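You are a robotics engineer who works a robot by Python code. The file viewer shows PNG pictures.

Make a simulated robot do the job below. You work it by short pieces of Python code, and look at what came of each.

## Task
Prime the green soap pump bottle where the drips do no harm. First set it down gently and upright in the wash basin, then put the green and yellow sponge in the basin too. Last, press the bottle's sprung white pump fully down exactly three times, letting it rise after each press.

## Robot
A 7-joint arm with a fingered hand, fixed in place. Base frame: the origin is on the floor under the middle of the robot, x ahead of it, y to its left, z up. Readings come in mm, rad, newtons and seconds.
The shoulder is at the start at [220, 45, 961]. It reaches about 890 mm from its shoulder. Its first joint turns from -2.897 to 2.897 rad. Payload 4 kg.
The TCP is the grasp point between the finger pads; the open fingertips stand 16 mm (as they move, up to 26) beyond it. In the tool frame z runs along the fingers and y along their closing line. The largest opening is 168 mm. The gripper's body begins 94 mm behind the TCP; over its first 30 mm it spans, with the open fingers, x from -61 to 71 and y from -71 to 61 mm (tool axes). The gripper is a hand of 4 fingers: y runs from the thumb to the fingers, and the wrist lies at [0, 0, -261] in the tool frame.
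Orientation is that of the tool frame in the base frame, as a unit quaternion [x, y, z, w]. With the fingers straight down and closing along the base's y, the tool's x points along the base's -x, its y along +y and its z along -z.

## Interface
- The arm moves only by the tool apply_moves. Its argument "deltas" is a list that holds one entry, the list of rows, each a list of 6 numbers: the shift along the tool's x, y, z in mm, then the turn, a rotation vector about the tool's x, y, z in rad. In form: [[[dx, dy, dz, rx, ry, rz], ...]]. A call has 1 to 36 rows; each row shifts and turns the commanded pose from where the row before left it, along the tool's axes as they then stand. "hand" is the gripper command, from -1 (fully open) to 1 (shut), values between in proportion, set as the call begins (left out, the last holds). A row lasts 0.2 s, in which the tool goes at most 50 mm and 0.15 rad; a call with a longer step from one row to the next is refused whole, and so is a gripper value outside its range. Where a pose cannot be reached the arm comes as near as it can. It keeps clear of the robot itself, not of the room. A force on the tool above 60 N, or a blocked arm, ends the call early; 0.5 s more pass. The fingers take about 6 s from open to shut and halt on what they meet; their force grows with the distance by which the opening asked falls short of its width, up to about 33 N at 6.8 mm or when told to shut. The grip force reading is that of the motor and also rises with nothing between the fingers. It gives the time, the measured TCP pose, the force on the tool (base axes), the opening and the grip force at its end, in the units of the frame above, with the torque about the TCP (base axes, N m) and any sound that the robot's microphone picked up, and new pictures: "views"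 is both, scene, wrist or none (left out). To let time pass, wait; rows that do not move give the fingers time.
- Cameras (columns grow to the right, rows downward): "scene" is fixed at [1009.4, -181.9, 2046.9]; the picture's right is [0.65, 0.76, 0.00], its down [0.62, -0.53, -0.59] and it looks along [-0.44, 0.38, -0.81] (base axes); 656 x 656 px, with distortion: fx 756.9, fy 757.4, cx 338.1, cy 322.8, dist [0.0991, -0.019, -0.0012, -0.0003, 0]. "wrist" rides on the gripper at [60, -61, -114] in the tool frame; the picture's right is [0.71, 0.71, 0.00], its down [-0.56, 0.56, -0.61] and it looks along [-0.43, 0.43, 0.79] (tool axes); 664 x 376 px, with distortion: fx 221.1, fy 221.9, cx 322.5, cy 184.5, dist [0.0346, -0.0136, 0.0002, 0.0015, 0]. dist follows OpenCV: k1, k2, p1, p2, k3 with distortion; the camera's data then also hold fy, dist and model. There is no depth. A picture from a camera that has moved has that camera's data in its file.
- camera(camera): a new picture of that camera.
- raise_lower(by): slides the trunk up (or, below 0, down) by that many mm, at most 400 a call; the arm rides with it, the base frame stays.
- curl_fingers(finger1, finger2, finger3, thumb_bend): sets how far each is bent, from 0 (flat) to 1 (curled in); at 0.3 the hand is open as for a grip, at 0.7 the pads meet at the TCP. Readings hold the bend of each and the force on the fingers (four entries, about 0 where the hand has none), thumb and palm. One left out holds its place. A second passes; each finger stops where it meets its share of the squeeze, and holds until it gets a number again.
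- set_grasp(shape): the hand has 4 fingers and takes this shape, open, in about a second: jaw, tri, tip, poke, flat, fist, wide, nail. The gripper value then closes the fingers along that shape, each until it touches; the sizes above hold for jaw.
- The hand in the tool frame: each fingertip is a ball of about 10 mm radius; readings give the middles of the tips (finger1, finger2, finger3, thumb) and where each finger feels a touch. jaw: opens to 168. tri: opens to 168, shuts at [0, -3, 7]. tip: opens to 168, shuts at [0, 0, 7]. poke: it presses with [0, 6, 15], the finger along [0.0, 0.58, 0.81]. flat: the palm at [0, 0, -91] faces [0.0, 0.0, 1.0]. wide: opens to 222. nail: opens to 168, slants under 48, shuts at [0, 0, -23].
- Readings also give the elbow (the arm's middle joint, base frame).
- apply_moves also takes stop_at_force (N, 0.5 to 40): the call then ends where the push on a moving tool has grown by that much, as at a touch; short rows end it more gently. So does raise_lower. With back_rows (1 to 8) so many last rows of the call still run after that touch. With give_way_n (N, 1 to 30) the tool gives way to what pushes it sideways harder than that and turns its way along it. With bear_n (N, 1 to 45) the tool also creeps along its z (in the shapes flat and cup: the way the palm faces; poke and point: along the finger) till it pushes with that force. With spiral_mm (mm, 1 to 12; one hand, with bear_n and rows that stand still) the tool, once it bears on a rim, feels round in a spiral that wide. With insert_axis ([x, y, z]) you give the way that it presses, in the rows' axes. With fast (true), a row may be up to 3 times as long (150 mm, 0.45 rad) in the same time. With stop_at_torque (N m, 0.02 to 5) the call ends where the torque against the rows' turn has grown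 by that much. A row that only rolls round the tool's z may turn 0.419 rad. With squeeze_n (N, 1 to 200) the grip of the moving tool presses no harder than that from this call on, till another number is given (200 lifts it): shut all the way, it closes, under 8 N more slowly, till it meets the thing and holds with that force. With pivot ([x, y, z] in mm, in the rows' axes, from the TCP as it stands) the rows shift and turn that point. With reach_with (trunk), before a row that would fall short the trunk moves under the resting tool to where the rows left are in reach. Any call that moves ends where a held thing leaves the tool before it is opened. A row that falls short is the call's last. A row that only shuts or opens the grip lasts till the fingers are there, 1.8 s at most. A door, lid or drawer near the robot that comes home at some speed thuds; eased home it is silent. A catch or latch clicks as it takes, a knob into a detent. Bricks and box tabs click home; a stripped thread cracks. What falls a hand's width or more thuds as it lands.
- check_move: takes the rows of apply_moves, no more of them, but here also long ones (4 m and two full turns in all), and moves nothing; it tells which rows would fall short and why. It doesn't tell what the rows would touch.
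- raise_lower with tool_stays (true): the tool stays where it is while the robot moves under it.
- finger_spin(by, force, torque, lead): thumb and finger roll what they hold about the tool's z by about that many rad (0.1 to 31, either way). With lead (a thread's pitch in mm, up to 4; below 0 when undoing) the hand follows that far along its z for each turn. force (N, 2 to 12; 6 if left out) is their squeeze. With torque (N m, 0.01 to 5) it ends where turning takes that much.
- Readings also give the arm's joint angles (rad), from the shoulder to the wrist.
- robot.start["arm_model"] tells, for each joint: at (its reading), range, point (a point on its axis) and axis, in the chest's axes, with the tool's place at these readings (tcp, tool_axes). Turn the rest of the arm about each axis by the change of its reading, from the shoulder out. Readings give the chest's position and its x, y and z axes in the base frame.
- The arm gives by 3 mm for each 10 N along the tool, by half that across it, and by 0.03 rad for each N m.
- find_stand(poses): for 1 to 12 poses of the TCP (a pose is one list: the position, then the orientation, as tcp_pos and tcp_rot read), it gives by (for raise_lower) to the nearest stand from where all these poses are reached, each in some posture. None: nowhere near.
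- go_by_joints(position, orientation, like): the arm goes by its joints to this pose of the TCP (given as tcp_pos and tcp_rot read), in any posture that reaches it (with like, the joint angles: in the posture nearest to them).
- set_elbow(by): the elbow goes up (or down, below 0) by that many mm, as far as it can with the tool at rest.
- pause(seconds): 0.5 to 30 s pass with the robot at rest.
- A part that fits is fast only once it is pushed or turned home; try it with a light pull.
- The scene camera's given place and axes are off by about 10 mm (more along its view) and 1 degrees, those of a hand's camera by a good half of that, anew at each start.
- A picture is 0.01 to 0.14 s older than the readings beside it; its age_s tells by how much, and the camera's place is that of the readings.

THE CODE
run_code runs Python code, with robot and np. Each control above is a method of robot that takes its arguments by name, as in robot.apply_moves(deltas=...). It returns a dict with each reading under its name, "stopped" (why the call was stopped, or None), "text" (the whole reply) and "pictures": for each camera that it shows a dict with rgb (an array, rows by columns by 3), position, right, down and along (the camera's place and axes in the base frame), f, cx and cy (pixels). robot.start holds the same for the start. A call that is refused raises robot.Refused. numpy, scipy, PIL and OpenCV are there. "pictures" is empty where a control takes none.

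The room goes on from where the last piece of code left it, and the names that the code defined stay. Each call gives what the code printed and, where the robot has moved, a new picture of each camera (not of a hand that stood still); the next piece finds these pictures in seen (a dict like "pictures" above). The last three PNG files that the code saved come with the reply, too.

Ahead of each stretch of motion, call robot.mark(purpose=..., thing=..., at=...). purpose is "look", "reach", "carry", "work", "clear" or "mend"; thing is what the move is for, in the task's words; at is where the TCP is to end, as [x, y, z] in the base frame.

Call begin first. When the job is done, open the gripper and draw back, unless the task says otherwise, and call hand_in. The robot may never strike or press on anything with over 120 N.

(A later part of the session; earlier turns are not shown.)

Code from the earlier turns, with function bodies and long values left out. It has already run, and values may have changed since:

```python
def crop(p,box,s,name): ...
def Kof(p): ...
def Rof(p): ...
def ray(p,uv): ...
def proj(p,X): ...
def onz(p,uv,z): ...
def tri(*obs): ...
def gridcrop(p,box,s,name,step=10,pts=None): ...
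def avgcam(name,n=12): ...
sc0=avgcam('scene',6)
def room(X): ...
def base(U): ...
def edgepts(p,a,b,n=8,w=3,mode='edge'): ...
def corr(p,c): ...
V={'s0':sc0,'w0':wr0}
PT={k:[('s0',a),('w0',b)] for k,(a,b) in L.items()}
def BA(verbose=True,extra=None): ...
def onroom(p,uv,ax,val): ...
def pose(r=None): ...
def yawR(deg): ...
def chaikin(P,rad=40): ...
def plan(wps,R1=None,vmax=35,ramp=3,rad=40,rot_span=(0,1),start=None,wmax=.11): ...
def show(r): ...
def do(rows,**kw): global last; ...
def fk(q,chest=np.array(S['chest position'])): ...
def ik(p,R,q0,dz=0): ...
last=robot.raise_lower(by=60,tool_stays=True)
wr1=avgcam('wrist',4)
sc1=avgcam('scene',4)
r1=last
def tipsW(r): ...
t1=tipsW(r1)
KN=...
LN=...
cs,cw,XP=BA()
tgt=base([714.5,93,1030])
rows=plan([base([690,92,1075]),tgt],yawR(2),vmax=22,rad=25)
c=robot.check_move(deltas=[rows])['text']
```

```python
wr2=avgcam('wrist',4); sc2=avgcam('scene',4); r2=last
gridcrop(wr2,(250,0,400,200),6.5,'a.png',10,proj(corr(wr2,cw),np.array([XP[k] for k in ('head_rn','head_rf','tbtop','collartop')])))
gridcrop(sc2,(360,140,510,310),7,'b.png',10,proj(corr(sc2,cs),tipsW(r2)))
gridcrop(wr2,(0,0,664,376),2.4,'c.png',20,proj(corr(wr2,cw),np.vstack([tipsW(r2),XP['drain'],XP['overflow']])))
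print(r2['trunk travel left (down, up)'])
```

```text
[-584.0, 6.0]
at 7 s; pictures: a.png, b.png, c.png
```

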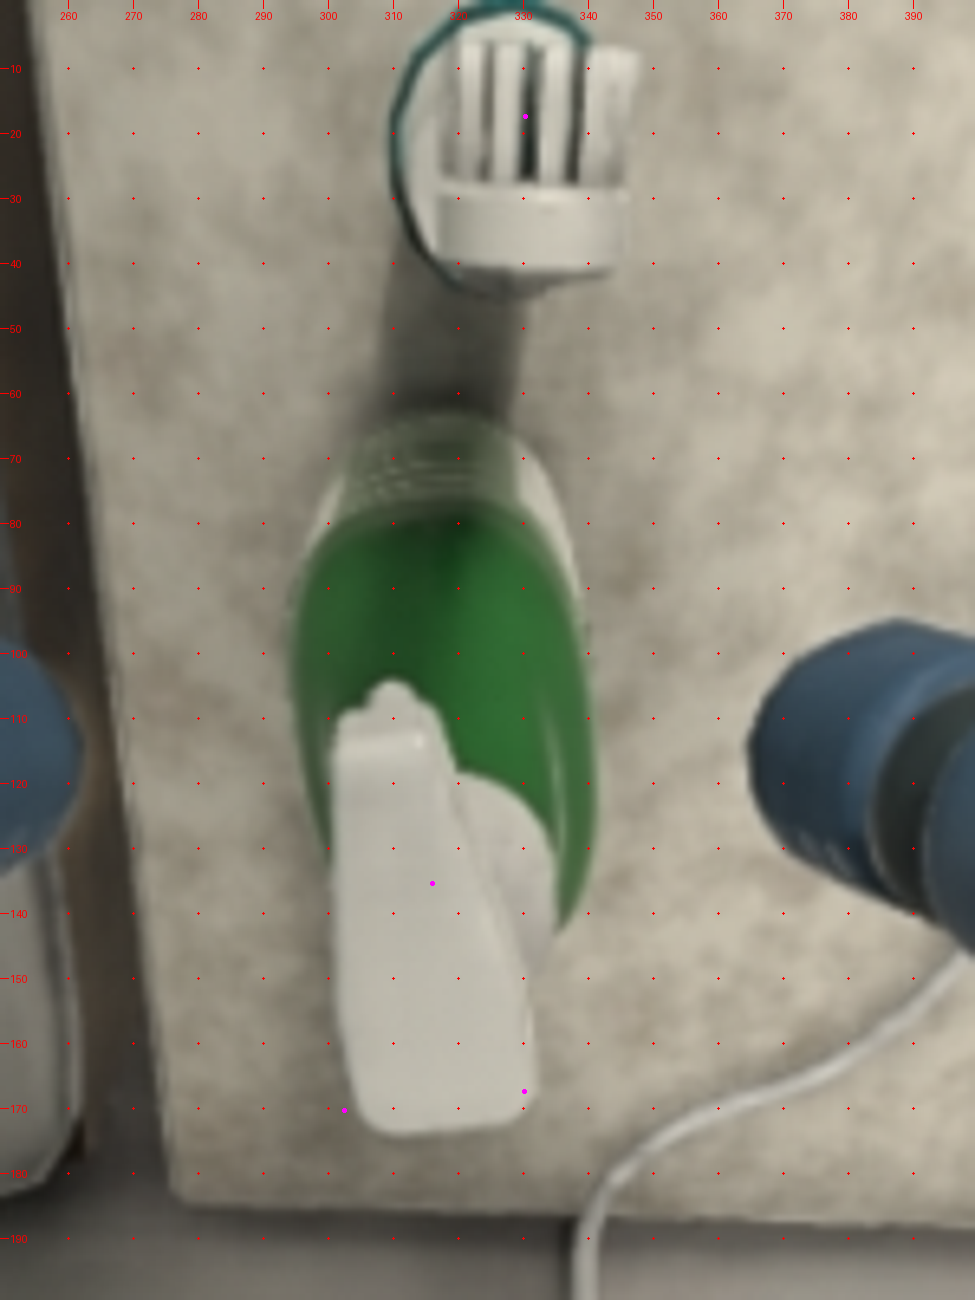

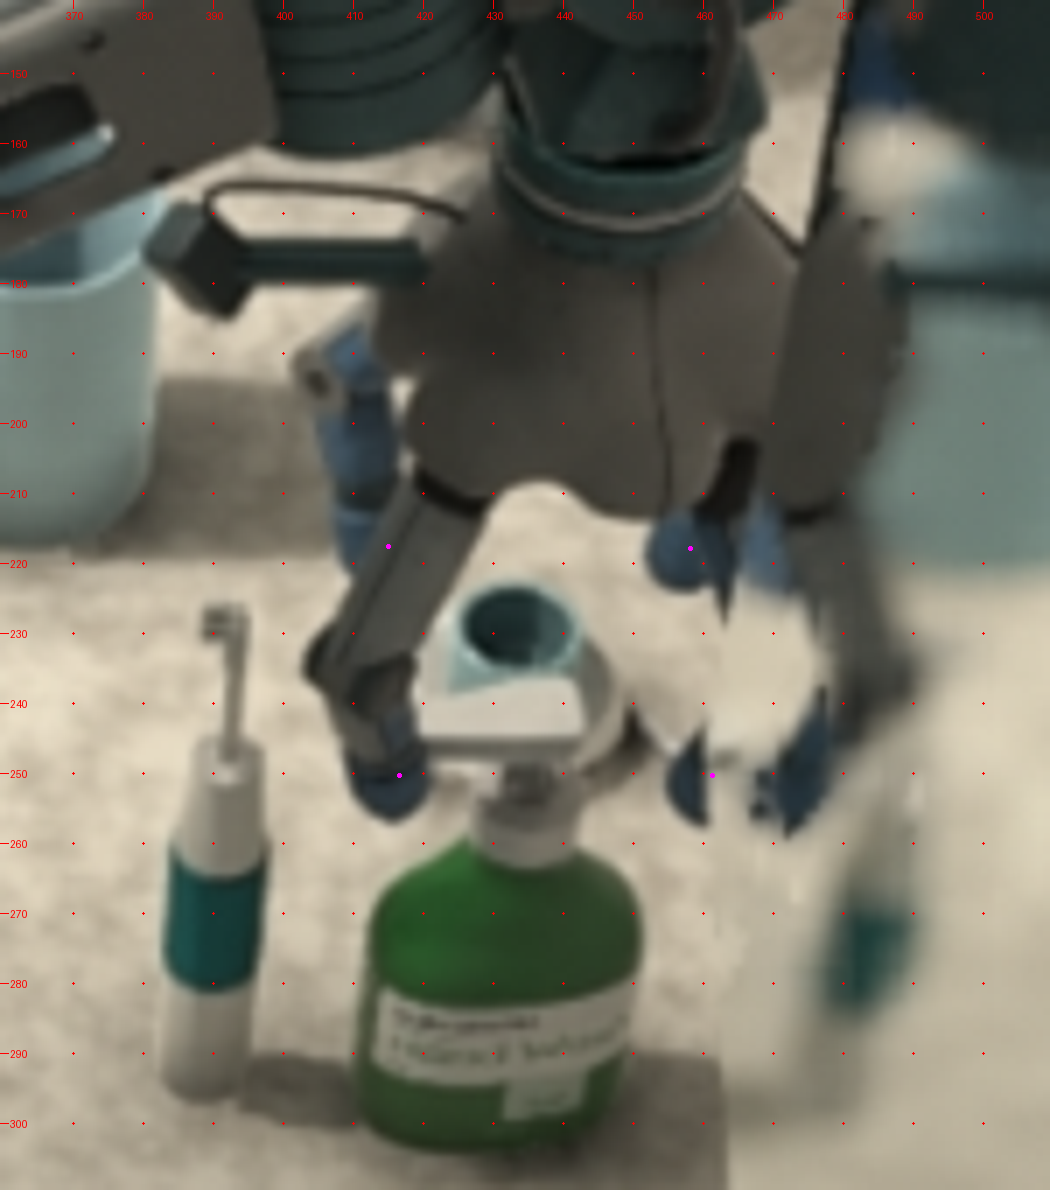

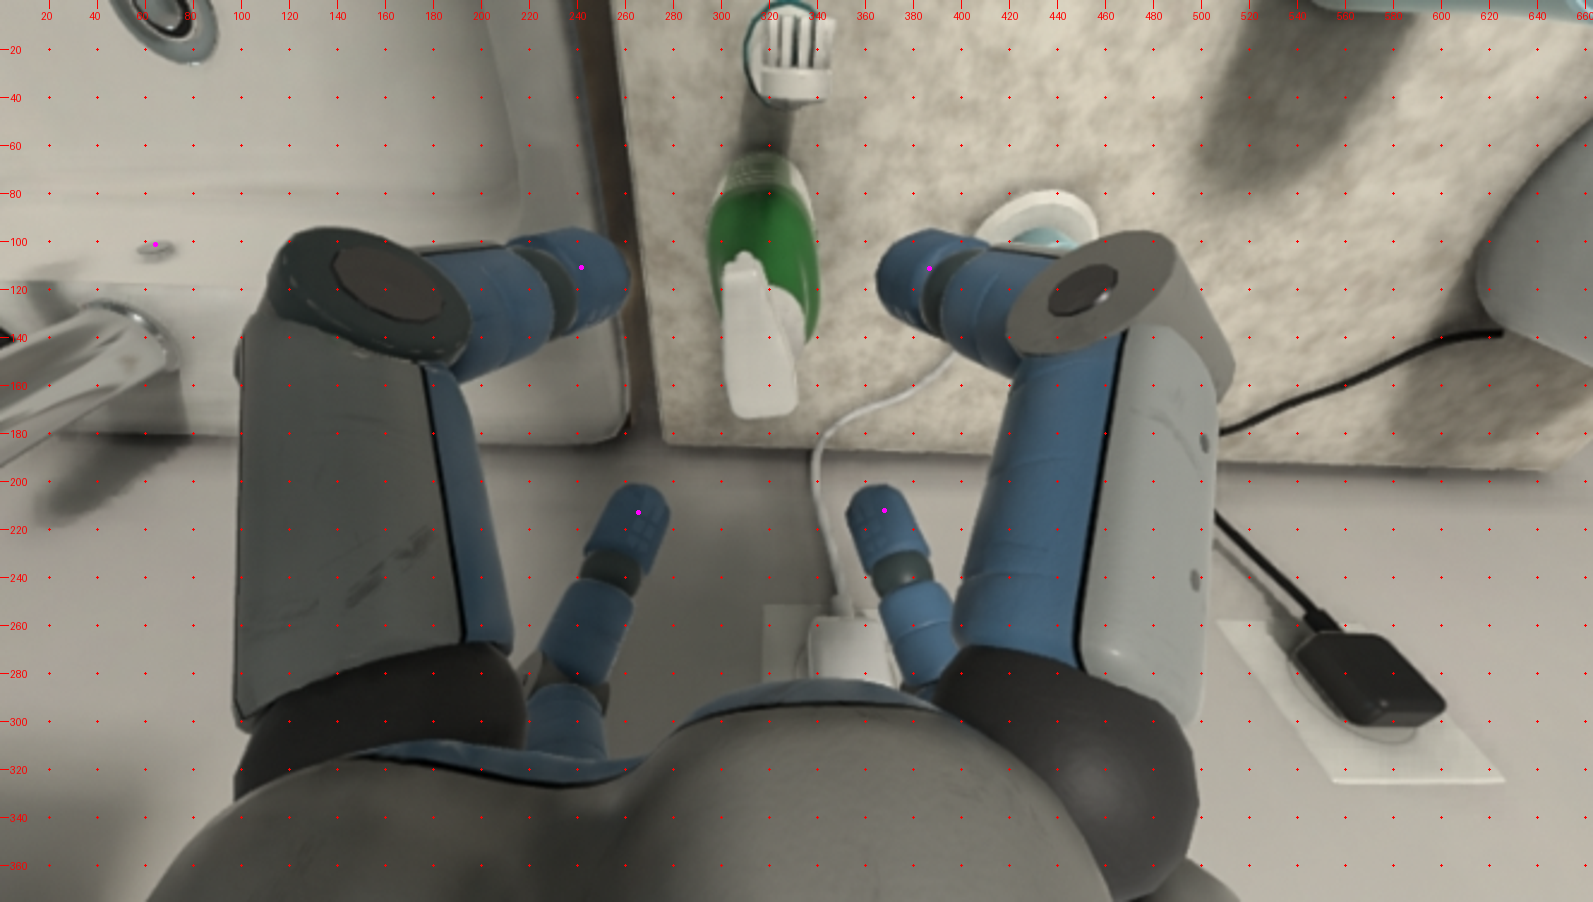

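```python
V['w2']=wr2; t2=tipsW(r2)
PT['head_rn'].append(('w2',(304,174.7)));PT['head_rf'].append(('w2',(332.5,172)))
PT['collartop'].append(('w2',(317.7,138.5)));PT['overflow'].append(('w2',(64.3,103.5)))
KN+=[('s0',(457,218.7),t2[1],1.),('s0',(415.5,251),t2[3],1.),('w2',(384,113.5),t2[0],2),('w2',(365,213),t2[1],1.),('w2',(266,213),t2[2],1.),('w2',(242,113),t2[3],2)]
LN+=[('w2',edgepts(wr2,(256.5,20),(275,178),6,2),0,('vn','zc')),('w2',np.vstack([edgepts(wr2,(283,185),(330,186.3),3,2),edgepts(wr2,(515,191.5),(635,195),4,2)]),1,('uw','zc'))]
cs,cw,XP=BA(False)
print(cs,cw)
for k in XP: print(k,room(XP[k]))
c=room(XP['collartop'])
def ell(c,a,b,z,yaw=0,n=36):
    t=np.linspace(0,2*np.pi,n,endpoint=False);y=np.radians(yaw);x1=a*np.cos(t);y1=b*np.sin(t)
    return base(np.c_[c[0]+x1*np.cos(y)-y1*np.sin(y),c[1]+x1*np.sin(y)+y1*np.cos(y),np.full(n,z)])
M=np.vstack([ell(c,15,15,c[2]),ell(c,15,15,c[2]-15),ell(c,39,23,915,2),ell(c,39,23,845,2)])
gridcrop(sc0,(395,220,470,320),11,'a.png',10,proj(corr(sc0,cs),M))
gridcrop(wr1,(300,110,370,220),10,'b.png',10,proj(corr(wr1,cw),M))
gridcrop(wr2,(280,50,360,185),8,'c.png',10,proj(corr(wr2,cw),M))
```

```text
[  8.5   8.3 -12.2  -0.    0.4   1.3] [ 3.9 -0.1 -1.6 -0.6  0.3 -0. ]
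drain [ 631.9 -300.3  702.3]
sp_fl [447.1 333.1 871.7]
sp_fr [509.9 348.8 872.7]
sp_bl [429.1 425.7 872.1]
sp_br [490.3 432.6 877.2]
cup [573.5 335.3 951.9]
gem [462.7 469.7 849.6]
knob [595.9 520.5 901.7]
overflow [ 761.6 -298.8  792.9]
chg [724.3 236.8 881.7]
head_rn [ 729.5   85.2 1004.6]
head_rf [ 727.   107.  1003.4]
tbtop [ 634.6   99.6 1031.9]
tbneck [636.1  99.6 973.5]
collartop [717.   94.9 968.7]
at 7 s; pictures: a.png, b.png, c.png
```

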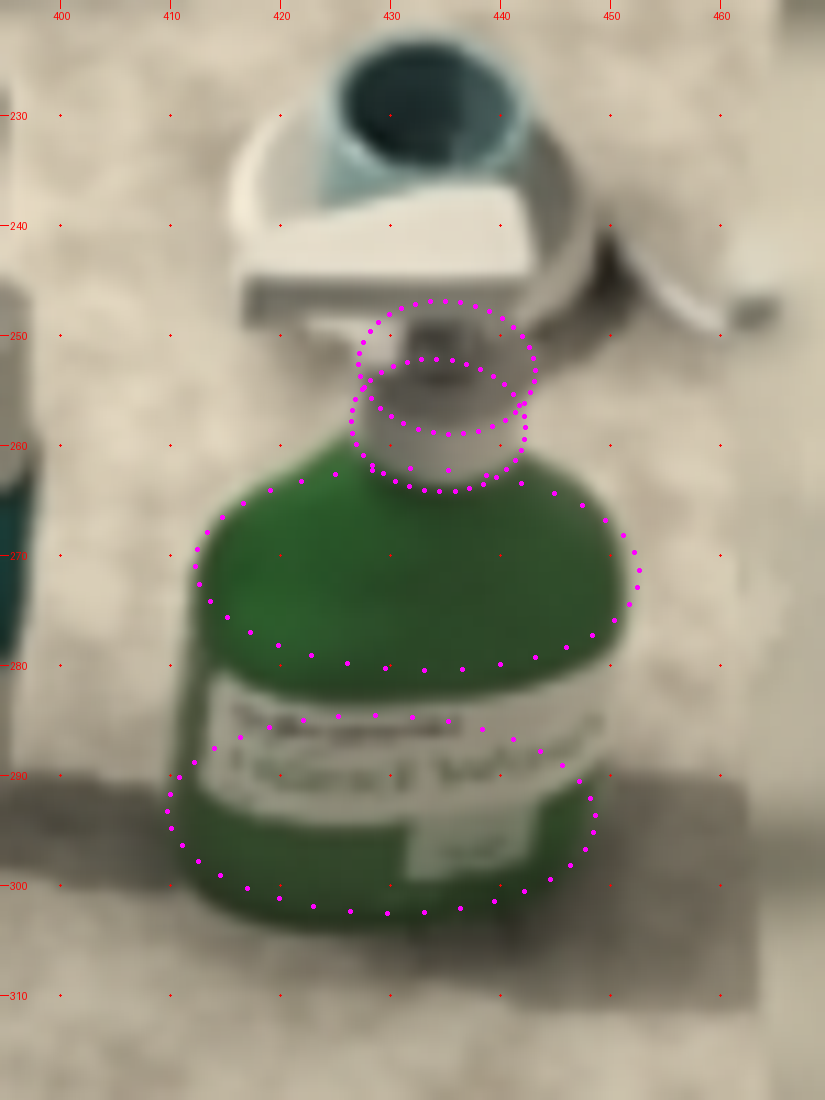

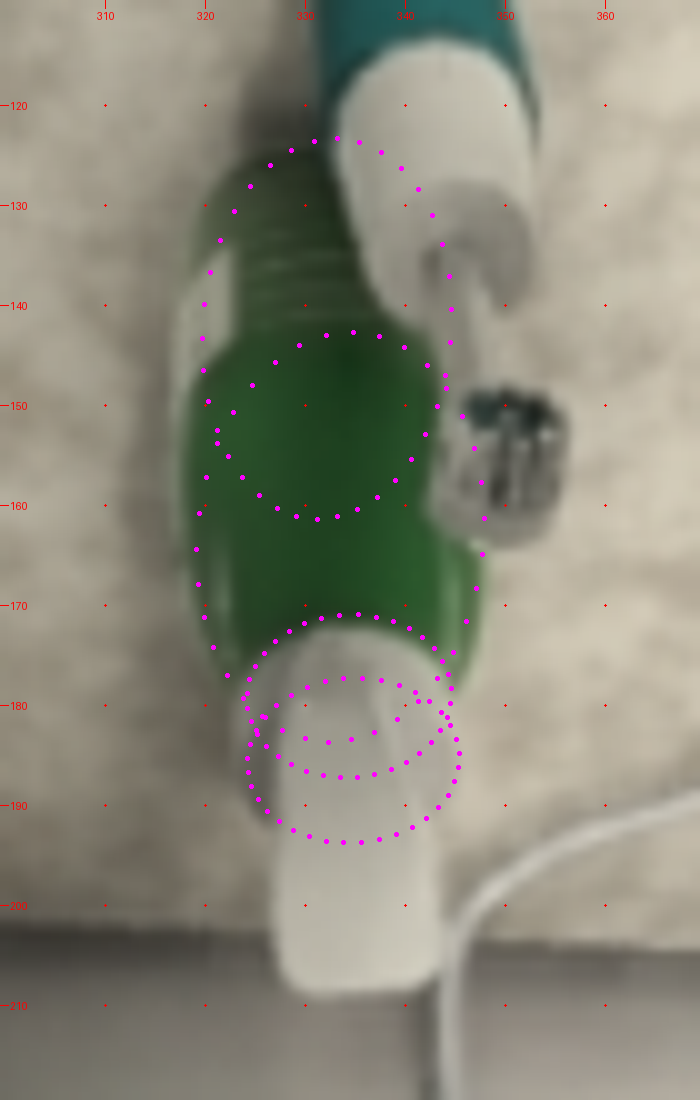

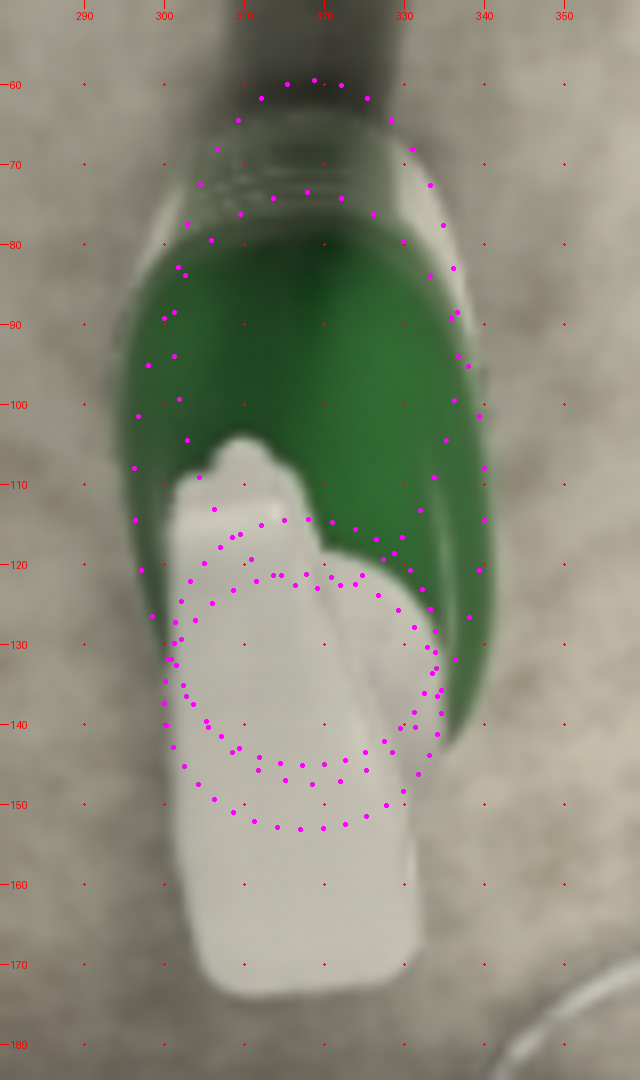

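```python
tgt=base([717.3,94.5,970])
robot.mark(purpose='reach',thing='green soap pump bottle',at=tgt.tolist())
r=do(plan([tgt],yawR(2),vmax=14,ramp=2),hand=0.35,views='both')
gridcrop(r['pictures']['wrist'],(220,60,420,260),5,'a.png',10)
gridcrop(r['pictures']['scene'],(360,170,490,320),7,'b.png',10)
```

```text
t 9.2 stop None room [718.6  93.3 967.9] rot [-0.2  0.   1.9] F [-0.4, -0.4, 0.2] M [0.01, 0.0, -0.04] w 52.8 grip 0.1
   tips [[36.1, -0.4, 6.5], [0.3, 36.0, 6.8], [-36.1, -0.2, 7.2], [-0.3, -37.0, 7.1]] ff [0.0, 0.0, 0.1, 0.1, 0.0, 0.0] bend [0.57, 0.57, 0.57, 0.57] q [-0.976, -0.014, 0.951, 0.724, 0.01, 1.468, -0.627] elbow [ 434.    38.9 1223.2]
    joints allow a turn about the tool's z of [4.189, -2.793]
at 9 s; pictures: scene, wrist, a.png, b.png
```

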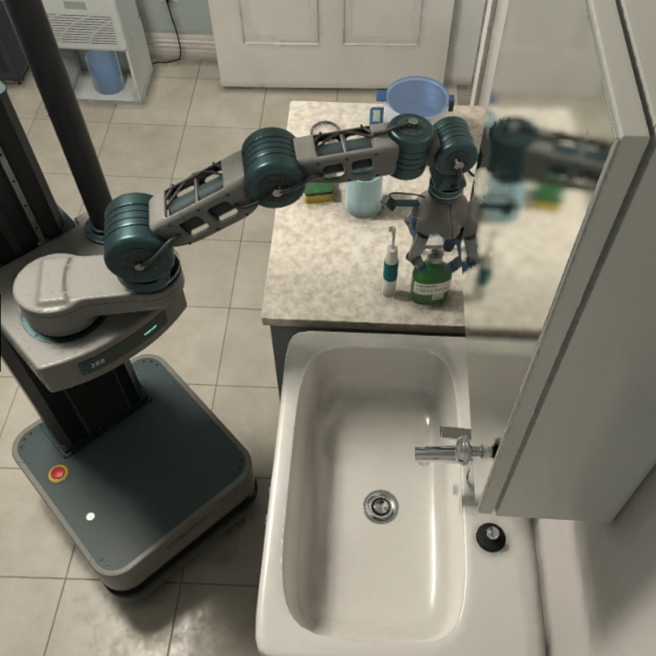

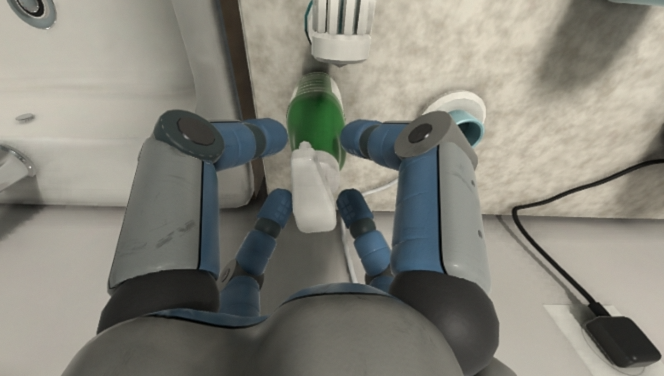

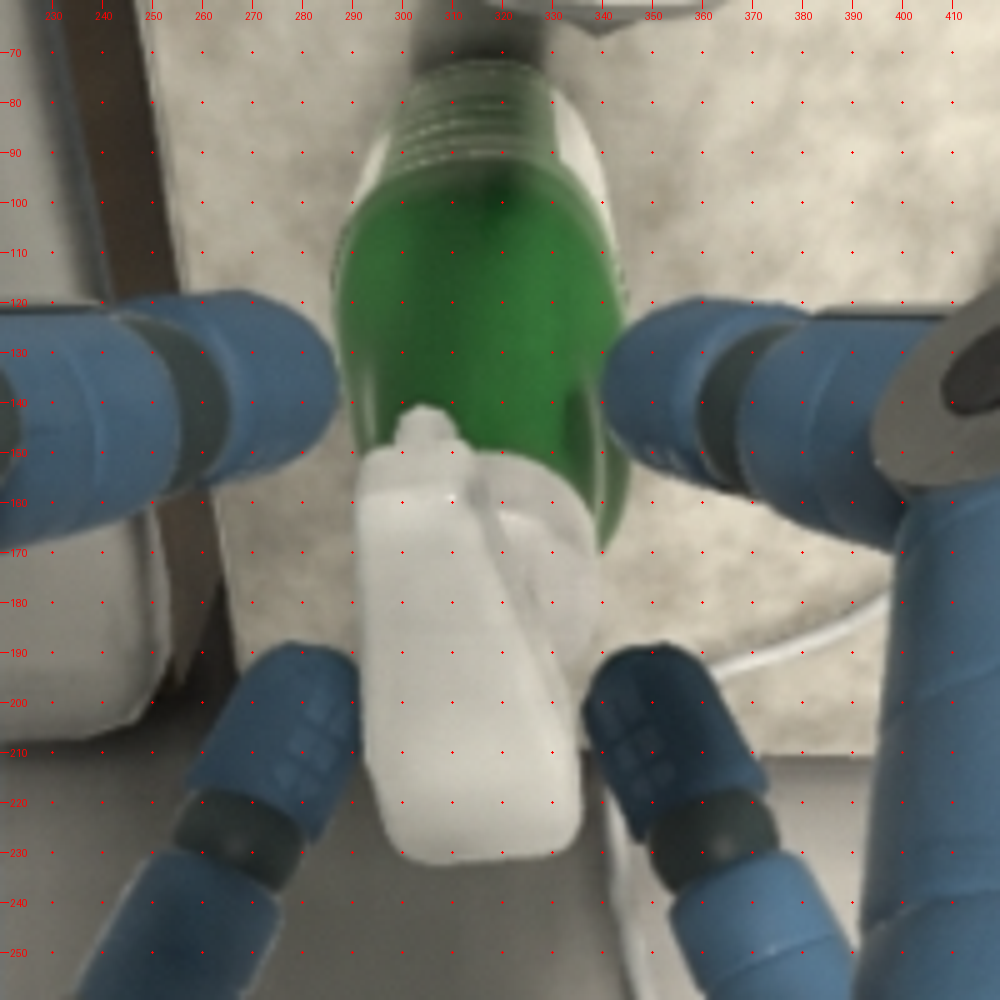

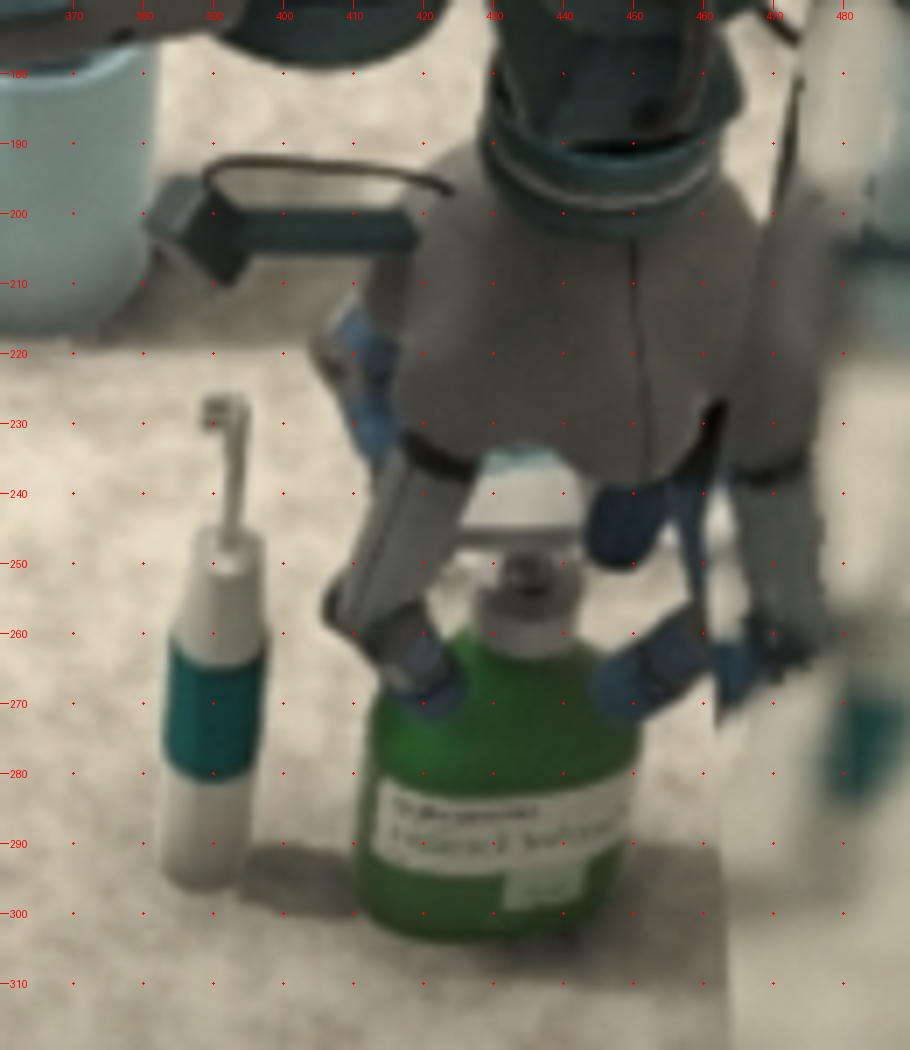

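```python
wr3=r['pictures']['wrist']; r3=r
Z=[0,0,0,0,0,0]
r=do([Z,Z,Z],hand=1,squeeze_n=20,views='both')
gridcrop(r['pictures']['wrist'],(220,60,420,260),5,'a.png',10)
gridcrop(r['pictures']['scene'],(360,170,490,320),7,'b.png',10)
```

```text
t 11.7 stop None room [717.6  92.4 968.8] rot [-0.2  0.1  1.8] F [1.1, 0.5, -0.3] M [0.0, 0.02, 0.0] w 25.3 grip 14.3
   tips [[22.8, 0.5, 6.9], [0.2, 23.7, 6.3], [-20.7, 0.3, 6.6], [-0.6, -20.9, 6.1]] ff [13.2, 13.7, 11.4, 0.0, 14.2, 0.1] bend [0.64, 0.64, 0.65, 0.64] q [-0.976, -0.012, 0.949, 0.728, 0.007, 1.468, -0.623] elbow [ 434.    38.9 1223.2]
    mean force [-0.03, -0.03, 0.21]
    touch [[15.2, 1.0, 7.3], [0.1, 16.0, 7.5], [-14.4, 1.5, 6.2], [0.7, -13.8, 6.4]]
    joints allow a turn about the tool's z of [4.189, -2.793]
at 12 s; pictures: scene, wrist, a.png, b.png
```

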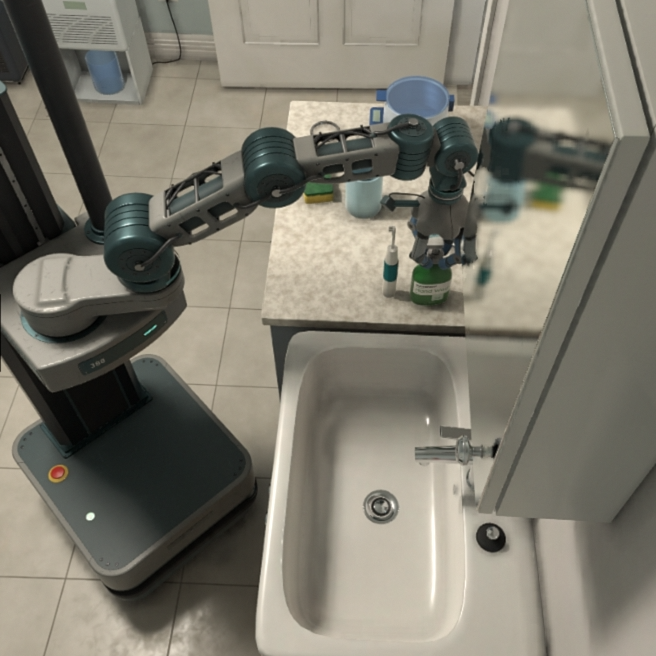

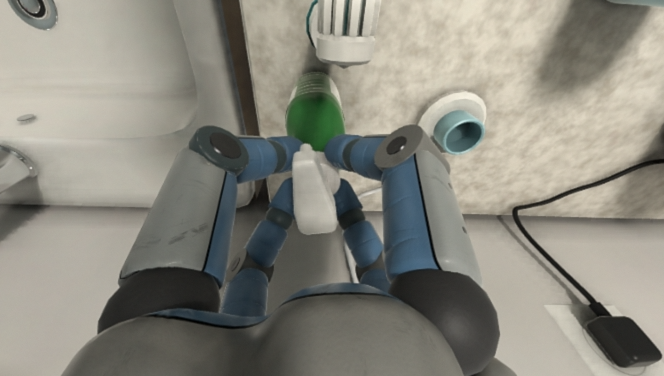

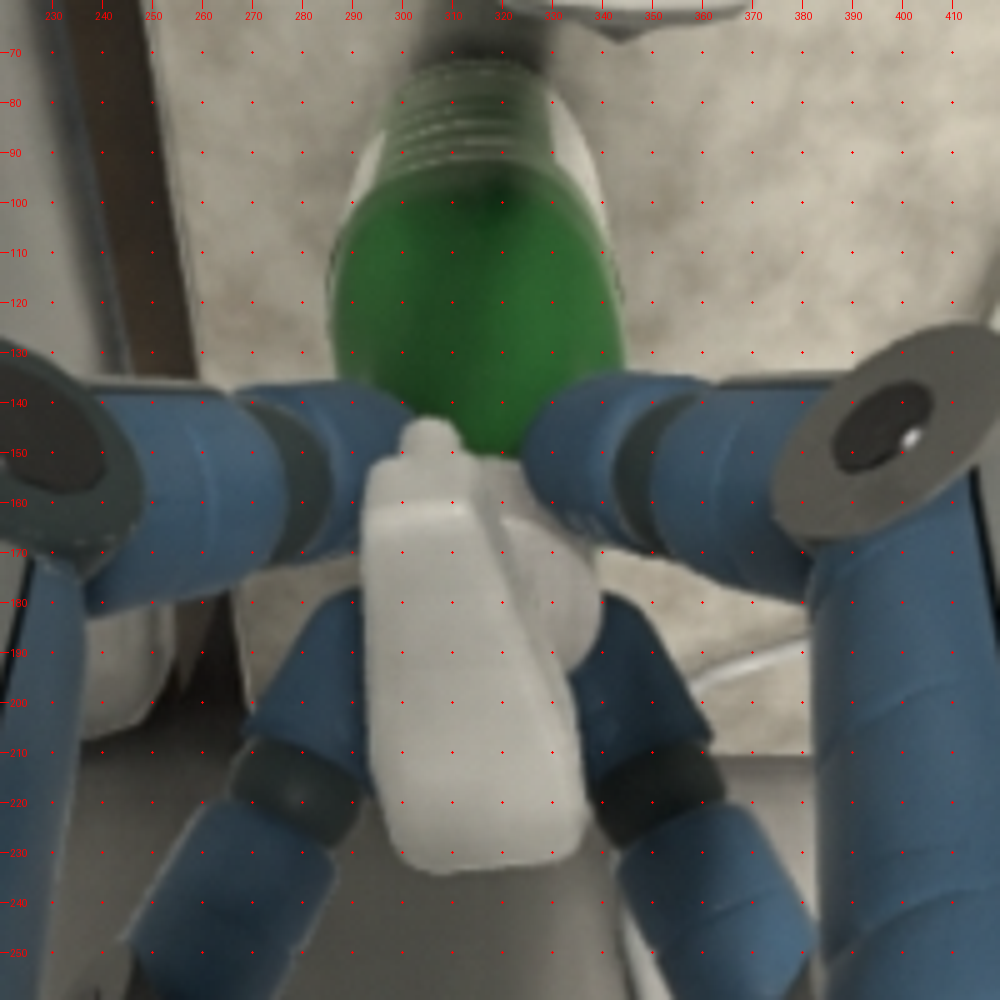

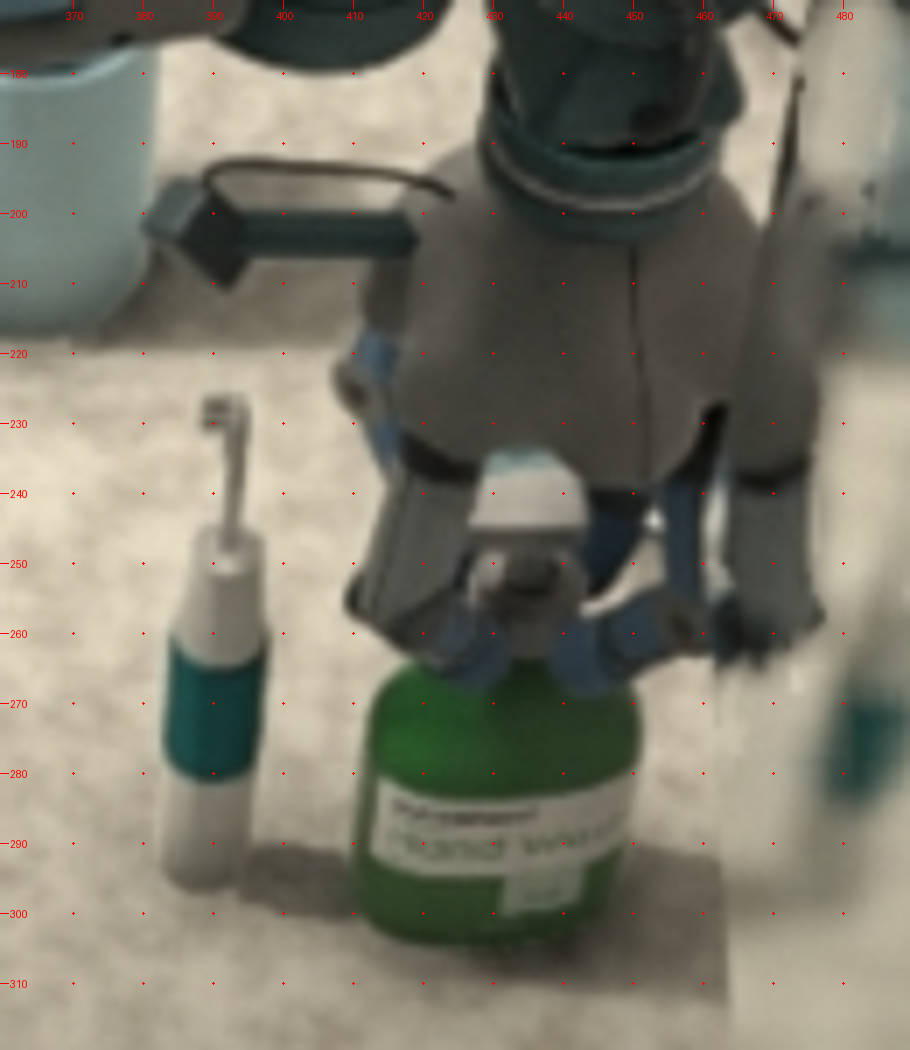

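```python
wr4=r['pictures']['wrist']; r4=r
tgt=base([628,-185,860])
rows=plan([base([716,92,1022]),base([709,12,1025]),base([632,-70,1020]),base([628,-185,985]),tgt],yawR(2),vmax=26,ramp=4,rad=35)
c=robot.check_move(deltas=[rows])['text'];print(len(rows),c)
if c.startswith('every'):
    robot.mark(purpose='carry',thing='green soap pump bottle',at=base([628,-185,832]).tolist())
    r=do(rows,views='both')
    gridcrop(r['pictures']['wrist'],(220,60,420,260),5,'a.png',10)
    gridcrop(r['pictures']['scene'],(280,300,480,540),5,'b.png',10)
```

```text
22 every row is in reach
fingertips at the last pose, as now bent (base frame): [[552.0, 315.0, 853.0], [574.0, 339.0, 853.0], [596.0, 317.0, 854.0], [576.0, 295.0, 854.0]]
t 16.6 stop None room [ 631.1 -184.8  858.3] rot [0.  0.  2.1] F [-0.2, 0.8, -3.1] M [-0.02, 0.03, -0.01] w 25.5 grip 20.0
   tips [[22.3, 0.5, 7.0], [-0.1, 21.9, 7.2], [-20.7, 0.3, 6.6], [-0.6, -20.9, 6.1]] ff [19.4, 19.7, 17.9, 0.1, 18.4, 0.0] bend [0.64, 0.64, 0.65, 0.64] q [-0.607, 0.082, 0.702, 1.567, -0.002, 0.871, -1.08] elbow [ 395.6 -120.1 1278.7]
    touch [[15.9, 1.6, 7.1], [0.9, 16.5, 6.8], [-13.9, 0.5, 5.8], [1.5, -15.2, 5.7]]
    joints allow a turn about the tool's z of [4.189, -2.094]
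at 17 s; pictures: scene, wrist, a.png, b.png
```

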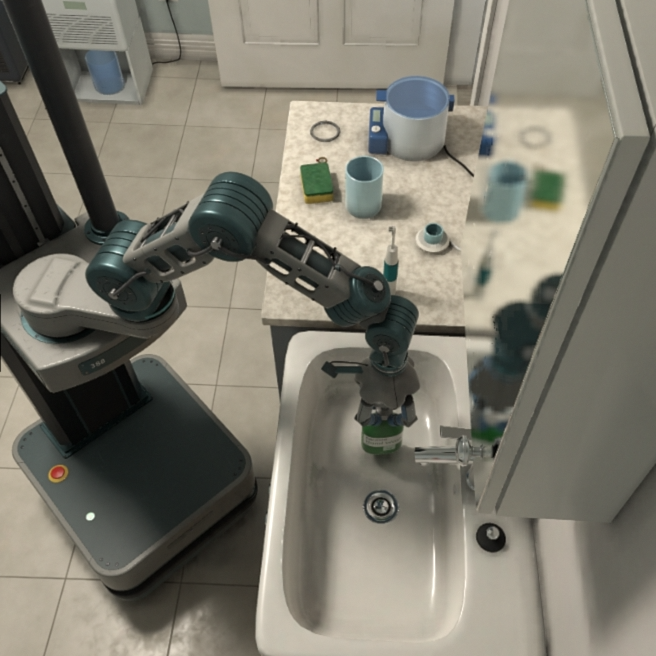

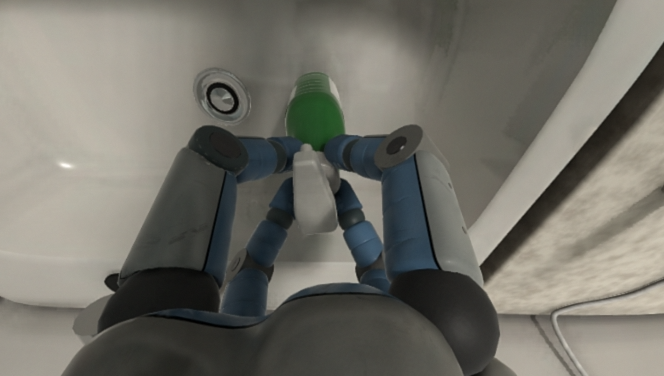

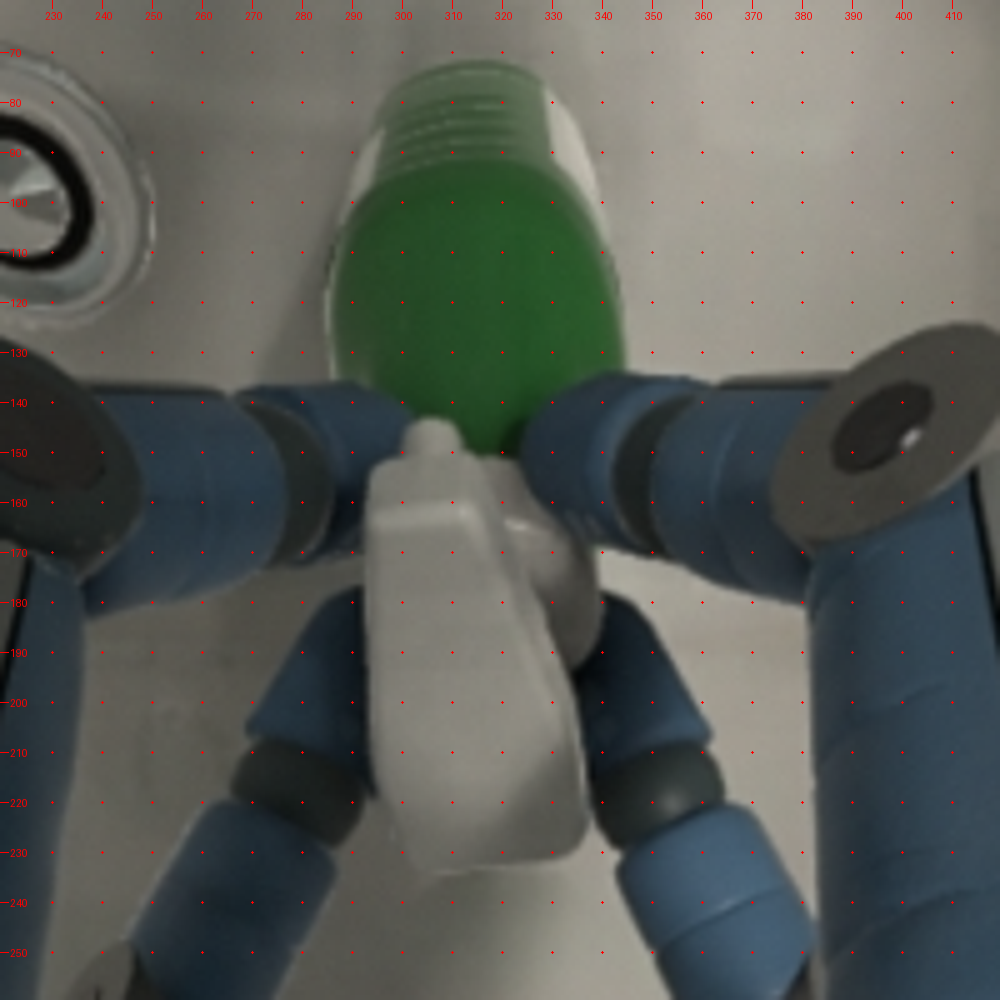

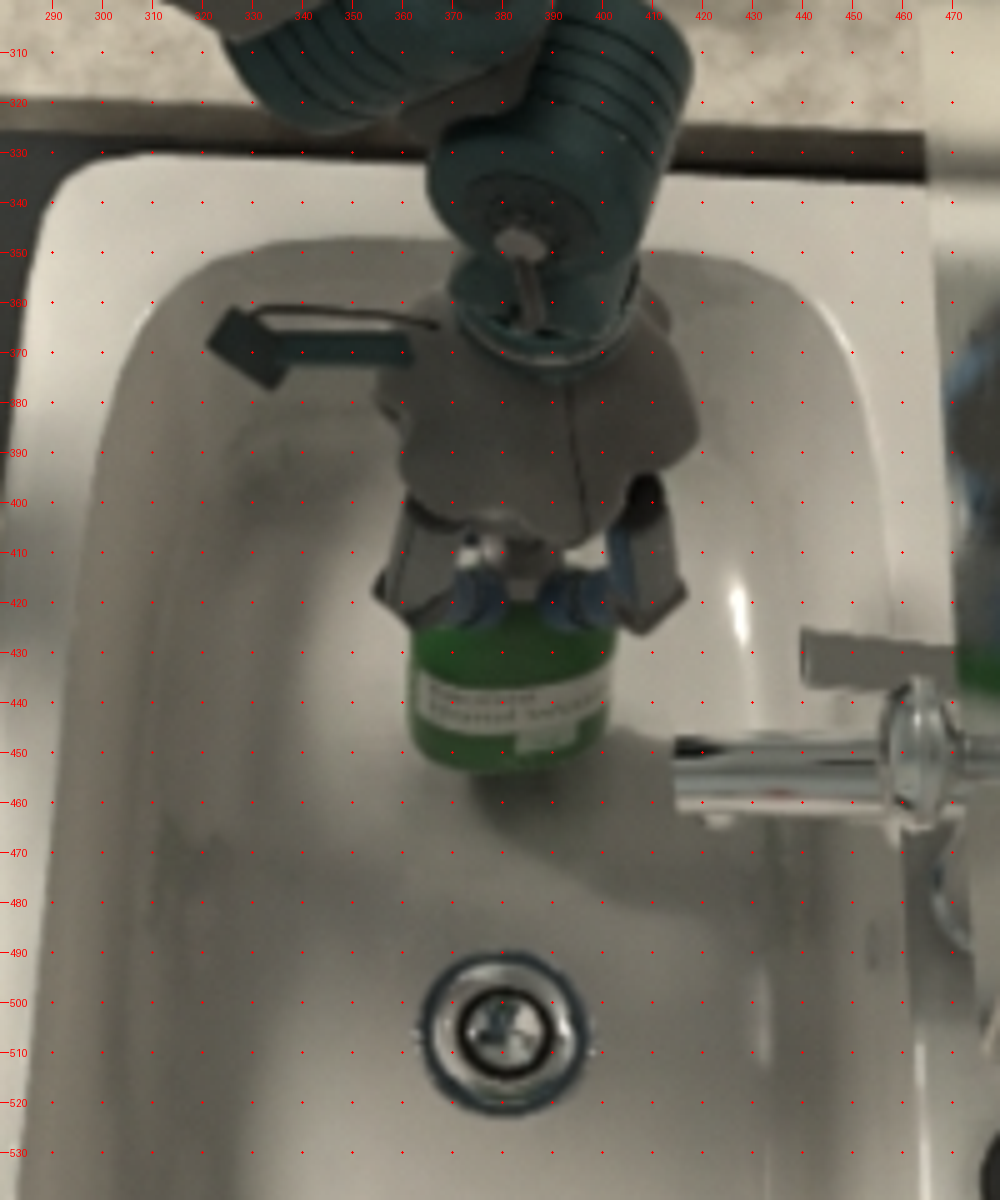

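```python
wr5=r['pictures']['wrist']; r5=r
rows=[[0,0,d,0,0,0] for d in [4,4,4,3,3]+[1.5]*18]
r=do(rows,stop_at_force=3,views='both'); print(r['text'][:300])
gridcrop(r['pictures']['wrist'],(220,60,420,260),5,'a.png',10)
gridcrop(r['pictures']['scene'],(280,300,480,540),5,'b.png',10)
```

```text
t 20.3 stop stopped in row 16: the force on the tool changed by as much as was asked; the commanded pose now lies on the row's line, as far along as the tool got room [ 629.3 -184.   828.7] rot [0.  0.  2.1] F [-0.7, 0.7, -1.5] M [0.01, -0.03, 0.01] w 25.4 grip 19.7
   tips [[22.4, 0.6, 7.3], [-0.1, 21.9, 7.2], [-20.7, 0.3, 6.6], [-0.6, -20.9, 6.1]] ff [19.8, 20.4, 17.8, 0.0, 16.8, 0.0] bend [0.64, 0.64, 0.65, 0.64] q [-0.604, 0.079, 0.764, 1.578, -0.002, 0.798, -1.08] elbow [ 404.7 -127.9 1261.3]
    touch [[16.1, 0.9, 6.7], [-0.5, 16.4, 6.5], [-14.5, -0.4, 6.1], [0.9, -14.8, 7.2]]
    joints allow a turn about the tool's z of [4.189, -2.094]
    stopped in row 16 the force on the tool changed by as much as was asked; the commanded pose now lies on the row's line, as far along as the tool got
time_s: 20.3
tcp_pos: [575.1, 314.9, 828.7]
tcp_rot: [-0.018, 1.0, 0.0, 0.0]
contact_force: [-0.7, 0.7, -1.5]
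moment: [0.01, -0.03, 0.01]
width: 25.4
finger_force: 19.7
shape: jaw
bend: [0.64, 0.64, 0.65, 0.64]
finger forces: [19.8, 20.4, 17.8, 0.0, 16.8, 0.0]
fingertips: [[22.4, 0.6, 7.3], [-0.1, 2
at 20 s; pictures: scene, wrist, a.png, b.png
```

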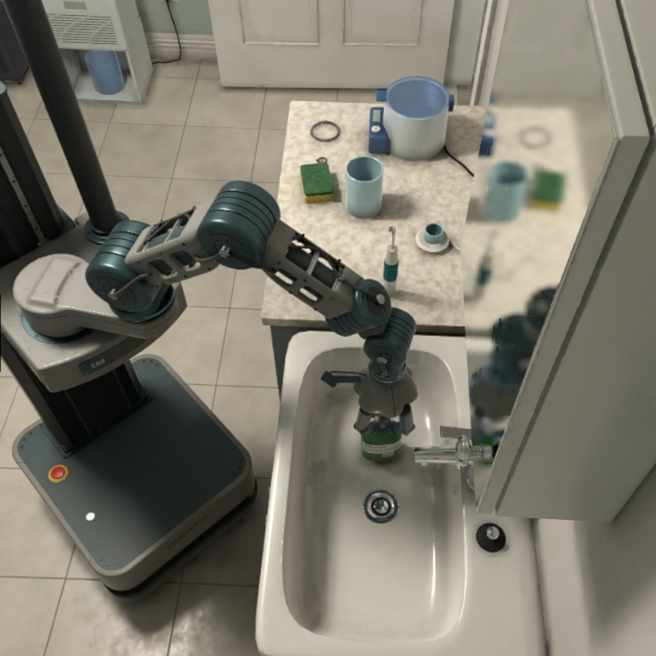

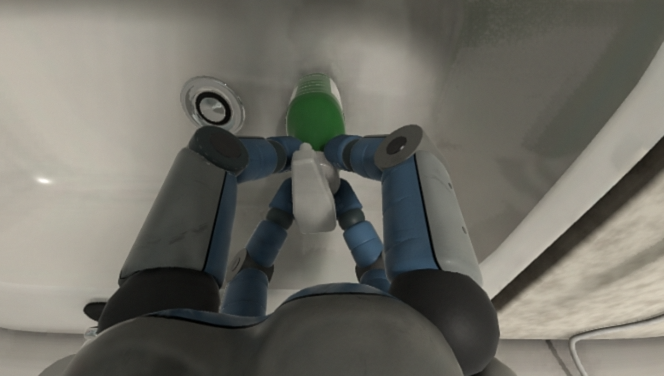

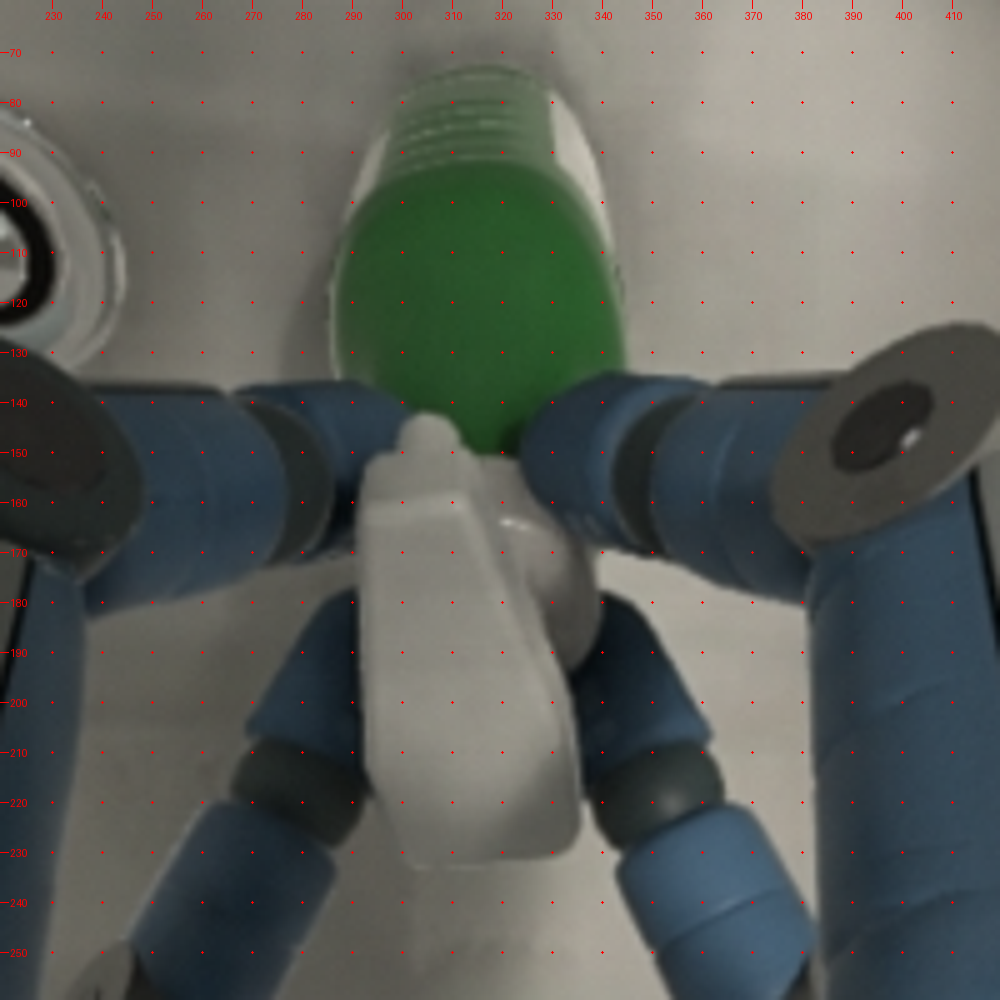

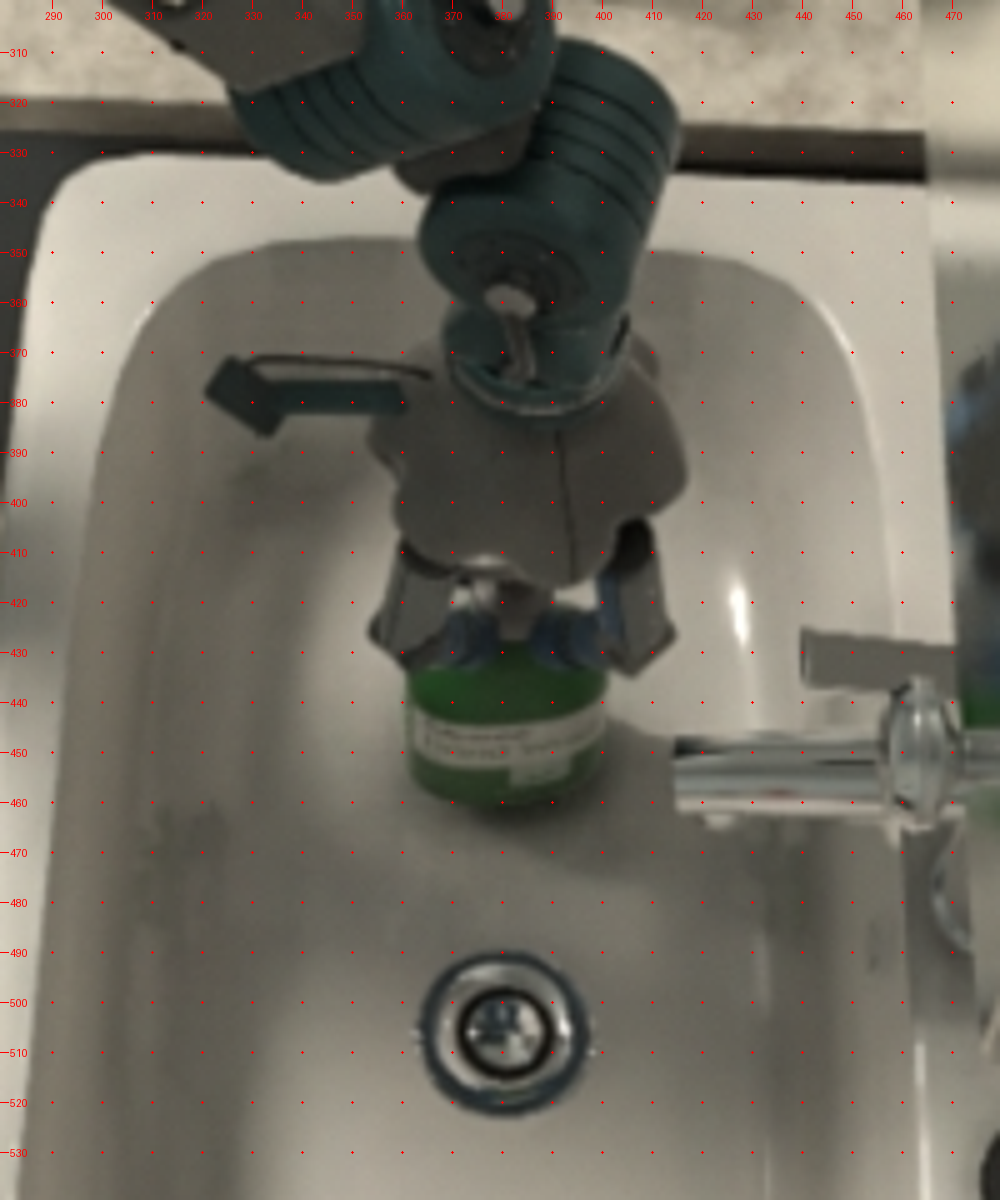

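```python
wr6=r['pictures']['wrist']; r6=r
robot.mark(purpose='clear',thing='green soap pump bottle',at=base([629,-184,905]).tolist())
r=do([Z],hand=0.1,views='both')
wr7=r['pictures']['wrist']; r7=r
gridcrop(r['pictures']['wrist'],(220,60,420,260),5,'a.png',10)
gridcrop(r['pictures']['scene'],(280,300,480,540),5,'b.png',10)
```

```text
t 21.5 stop None room [ 629.4 -184.2  828.9] rot [0.  0.  2.1] F [0.2, -0.9, 0.2] M [-0.05, 0.05, 0.01] w 75.6 grip 0.1
   tips [[47.2, -0.6, 6.7], [0.7, 46.6, 7.0], [-47.5, 0.5, 6.5], [-0.7, -47.3, 7.0]] ff [0.0, 0.1, 0.1, 0.0, 0.0, 0.0] bend [0.52, 0.52, 0.52, 0.52] q [-0.604, 0.079, 0.764, 1.581, -0.002, 0.794, -1.08] elbow [ 404.7 -127.9 1261.3]
    mean force [0.23, -0.04, 0.05]
    joints allow a turn about the tool's z of [4.189, -2.094]
at 21 s; pictures: scene, wrist, a.png, b.png
```

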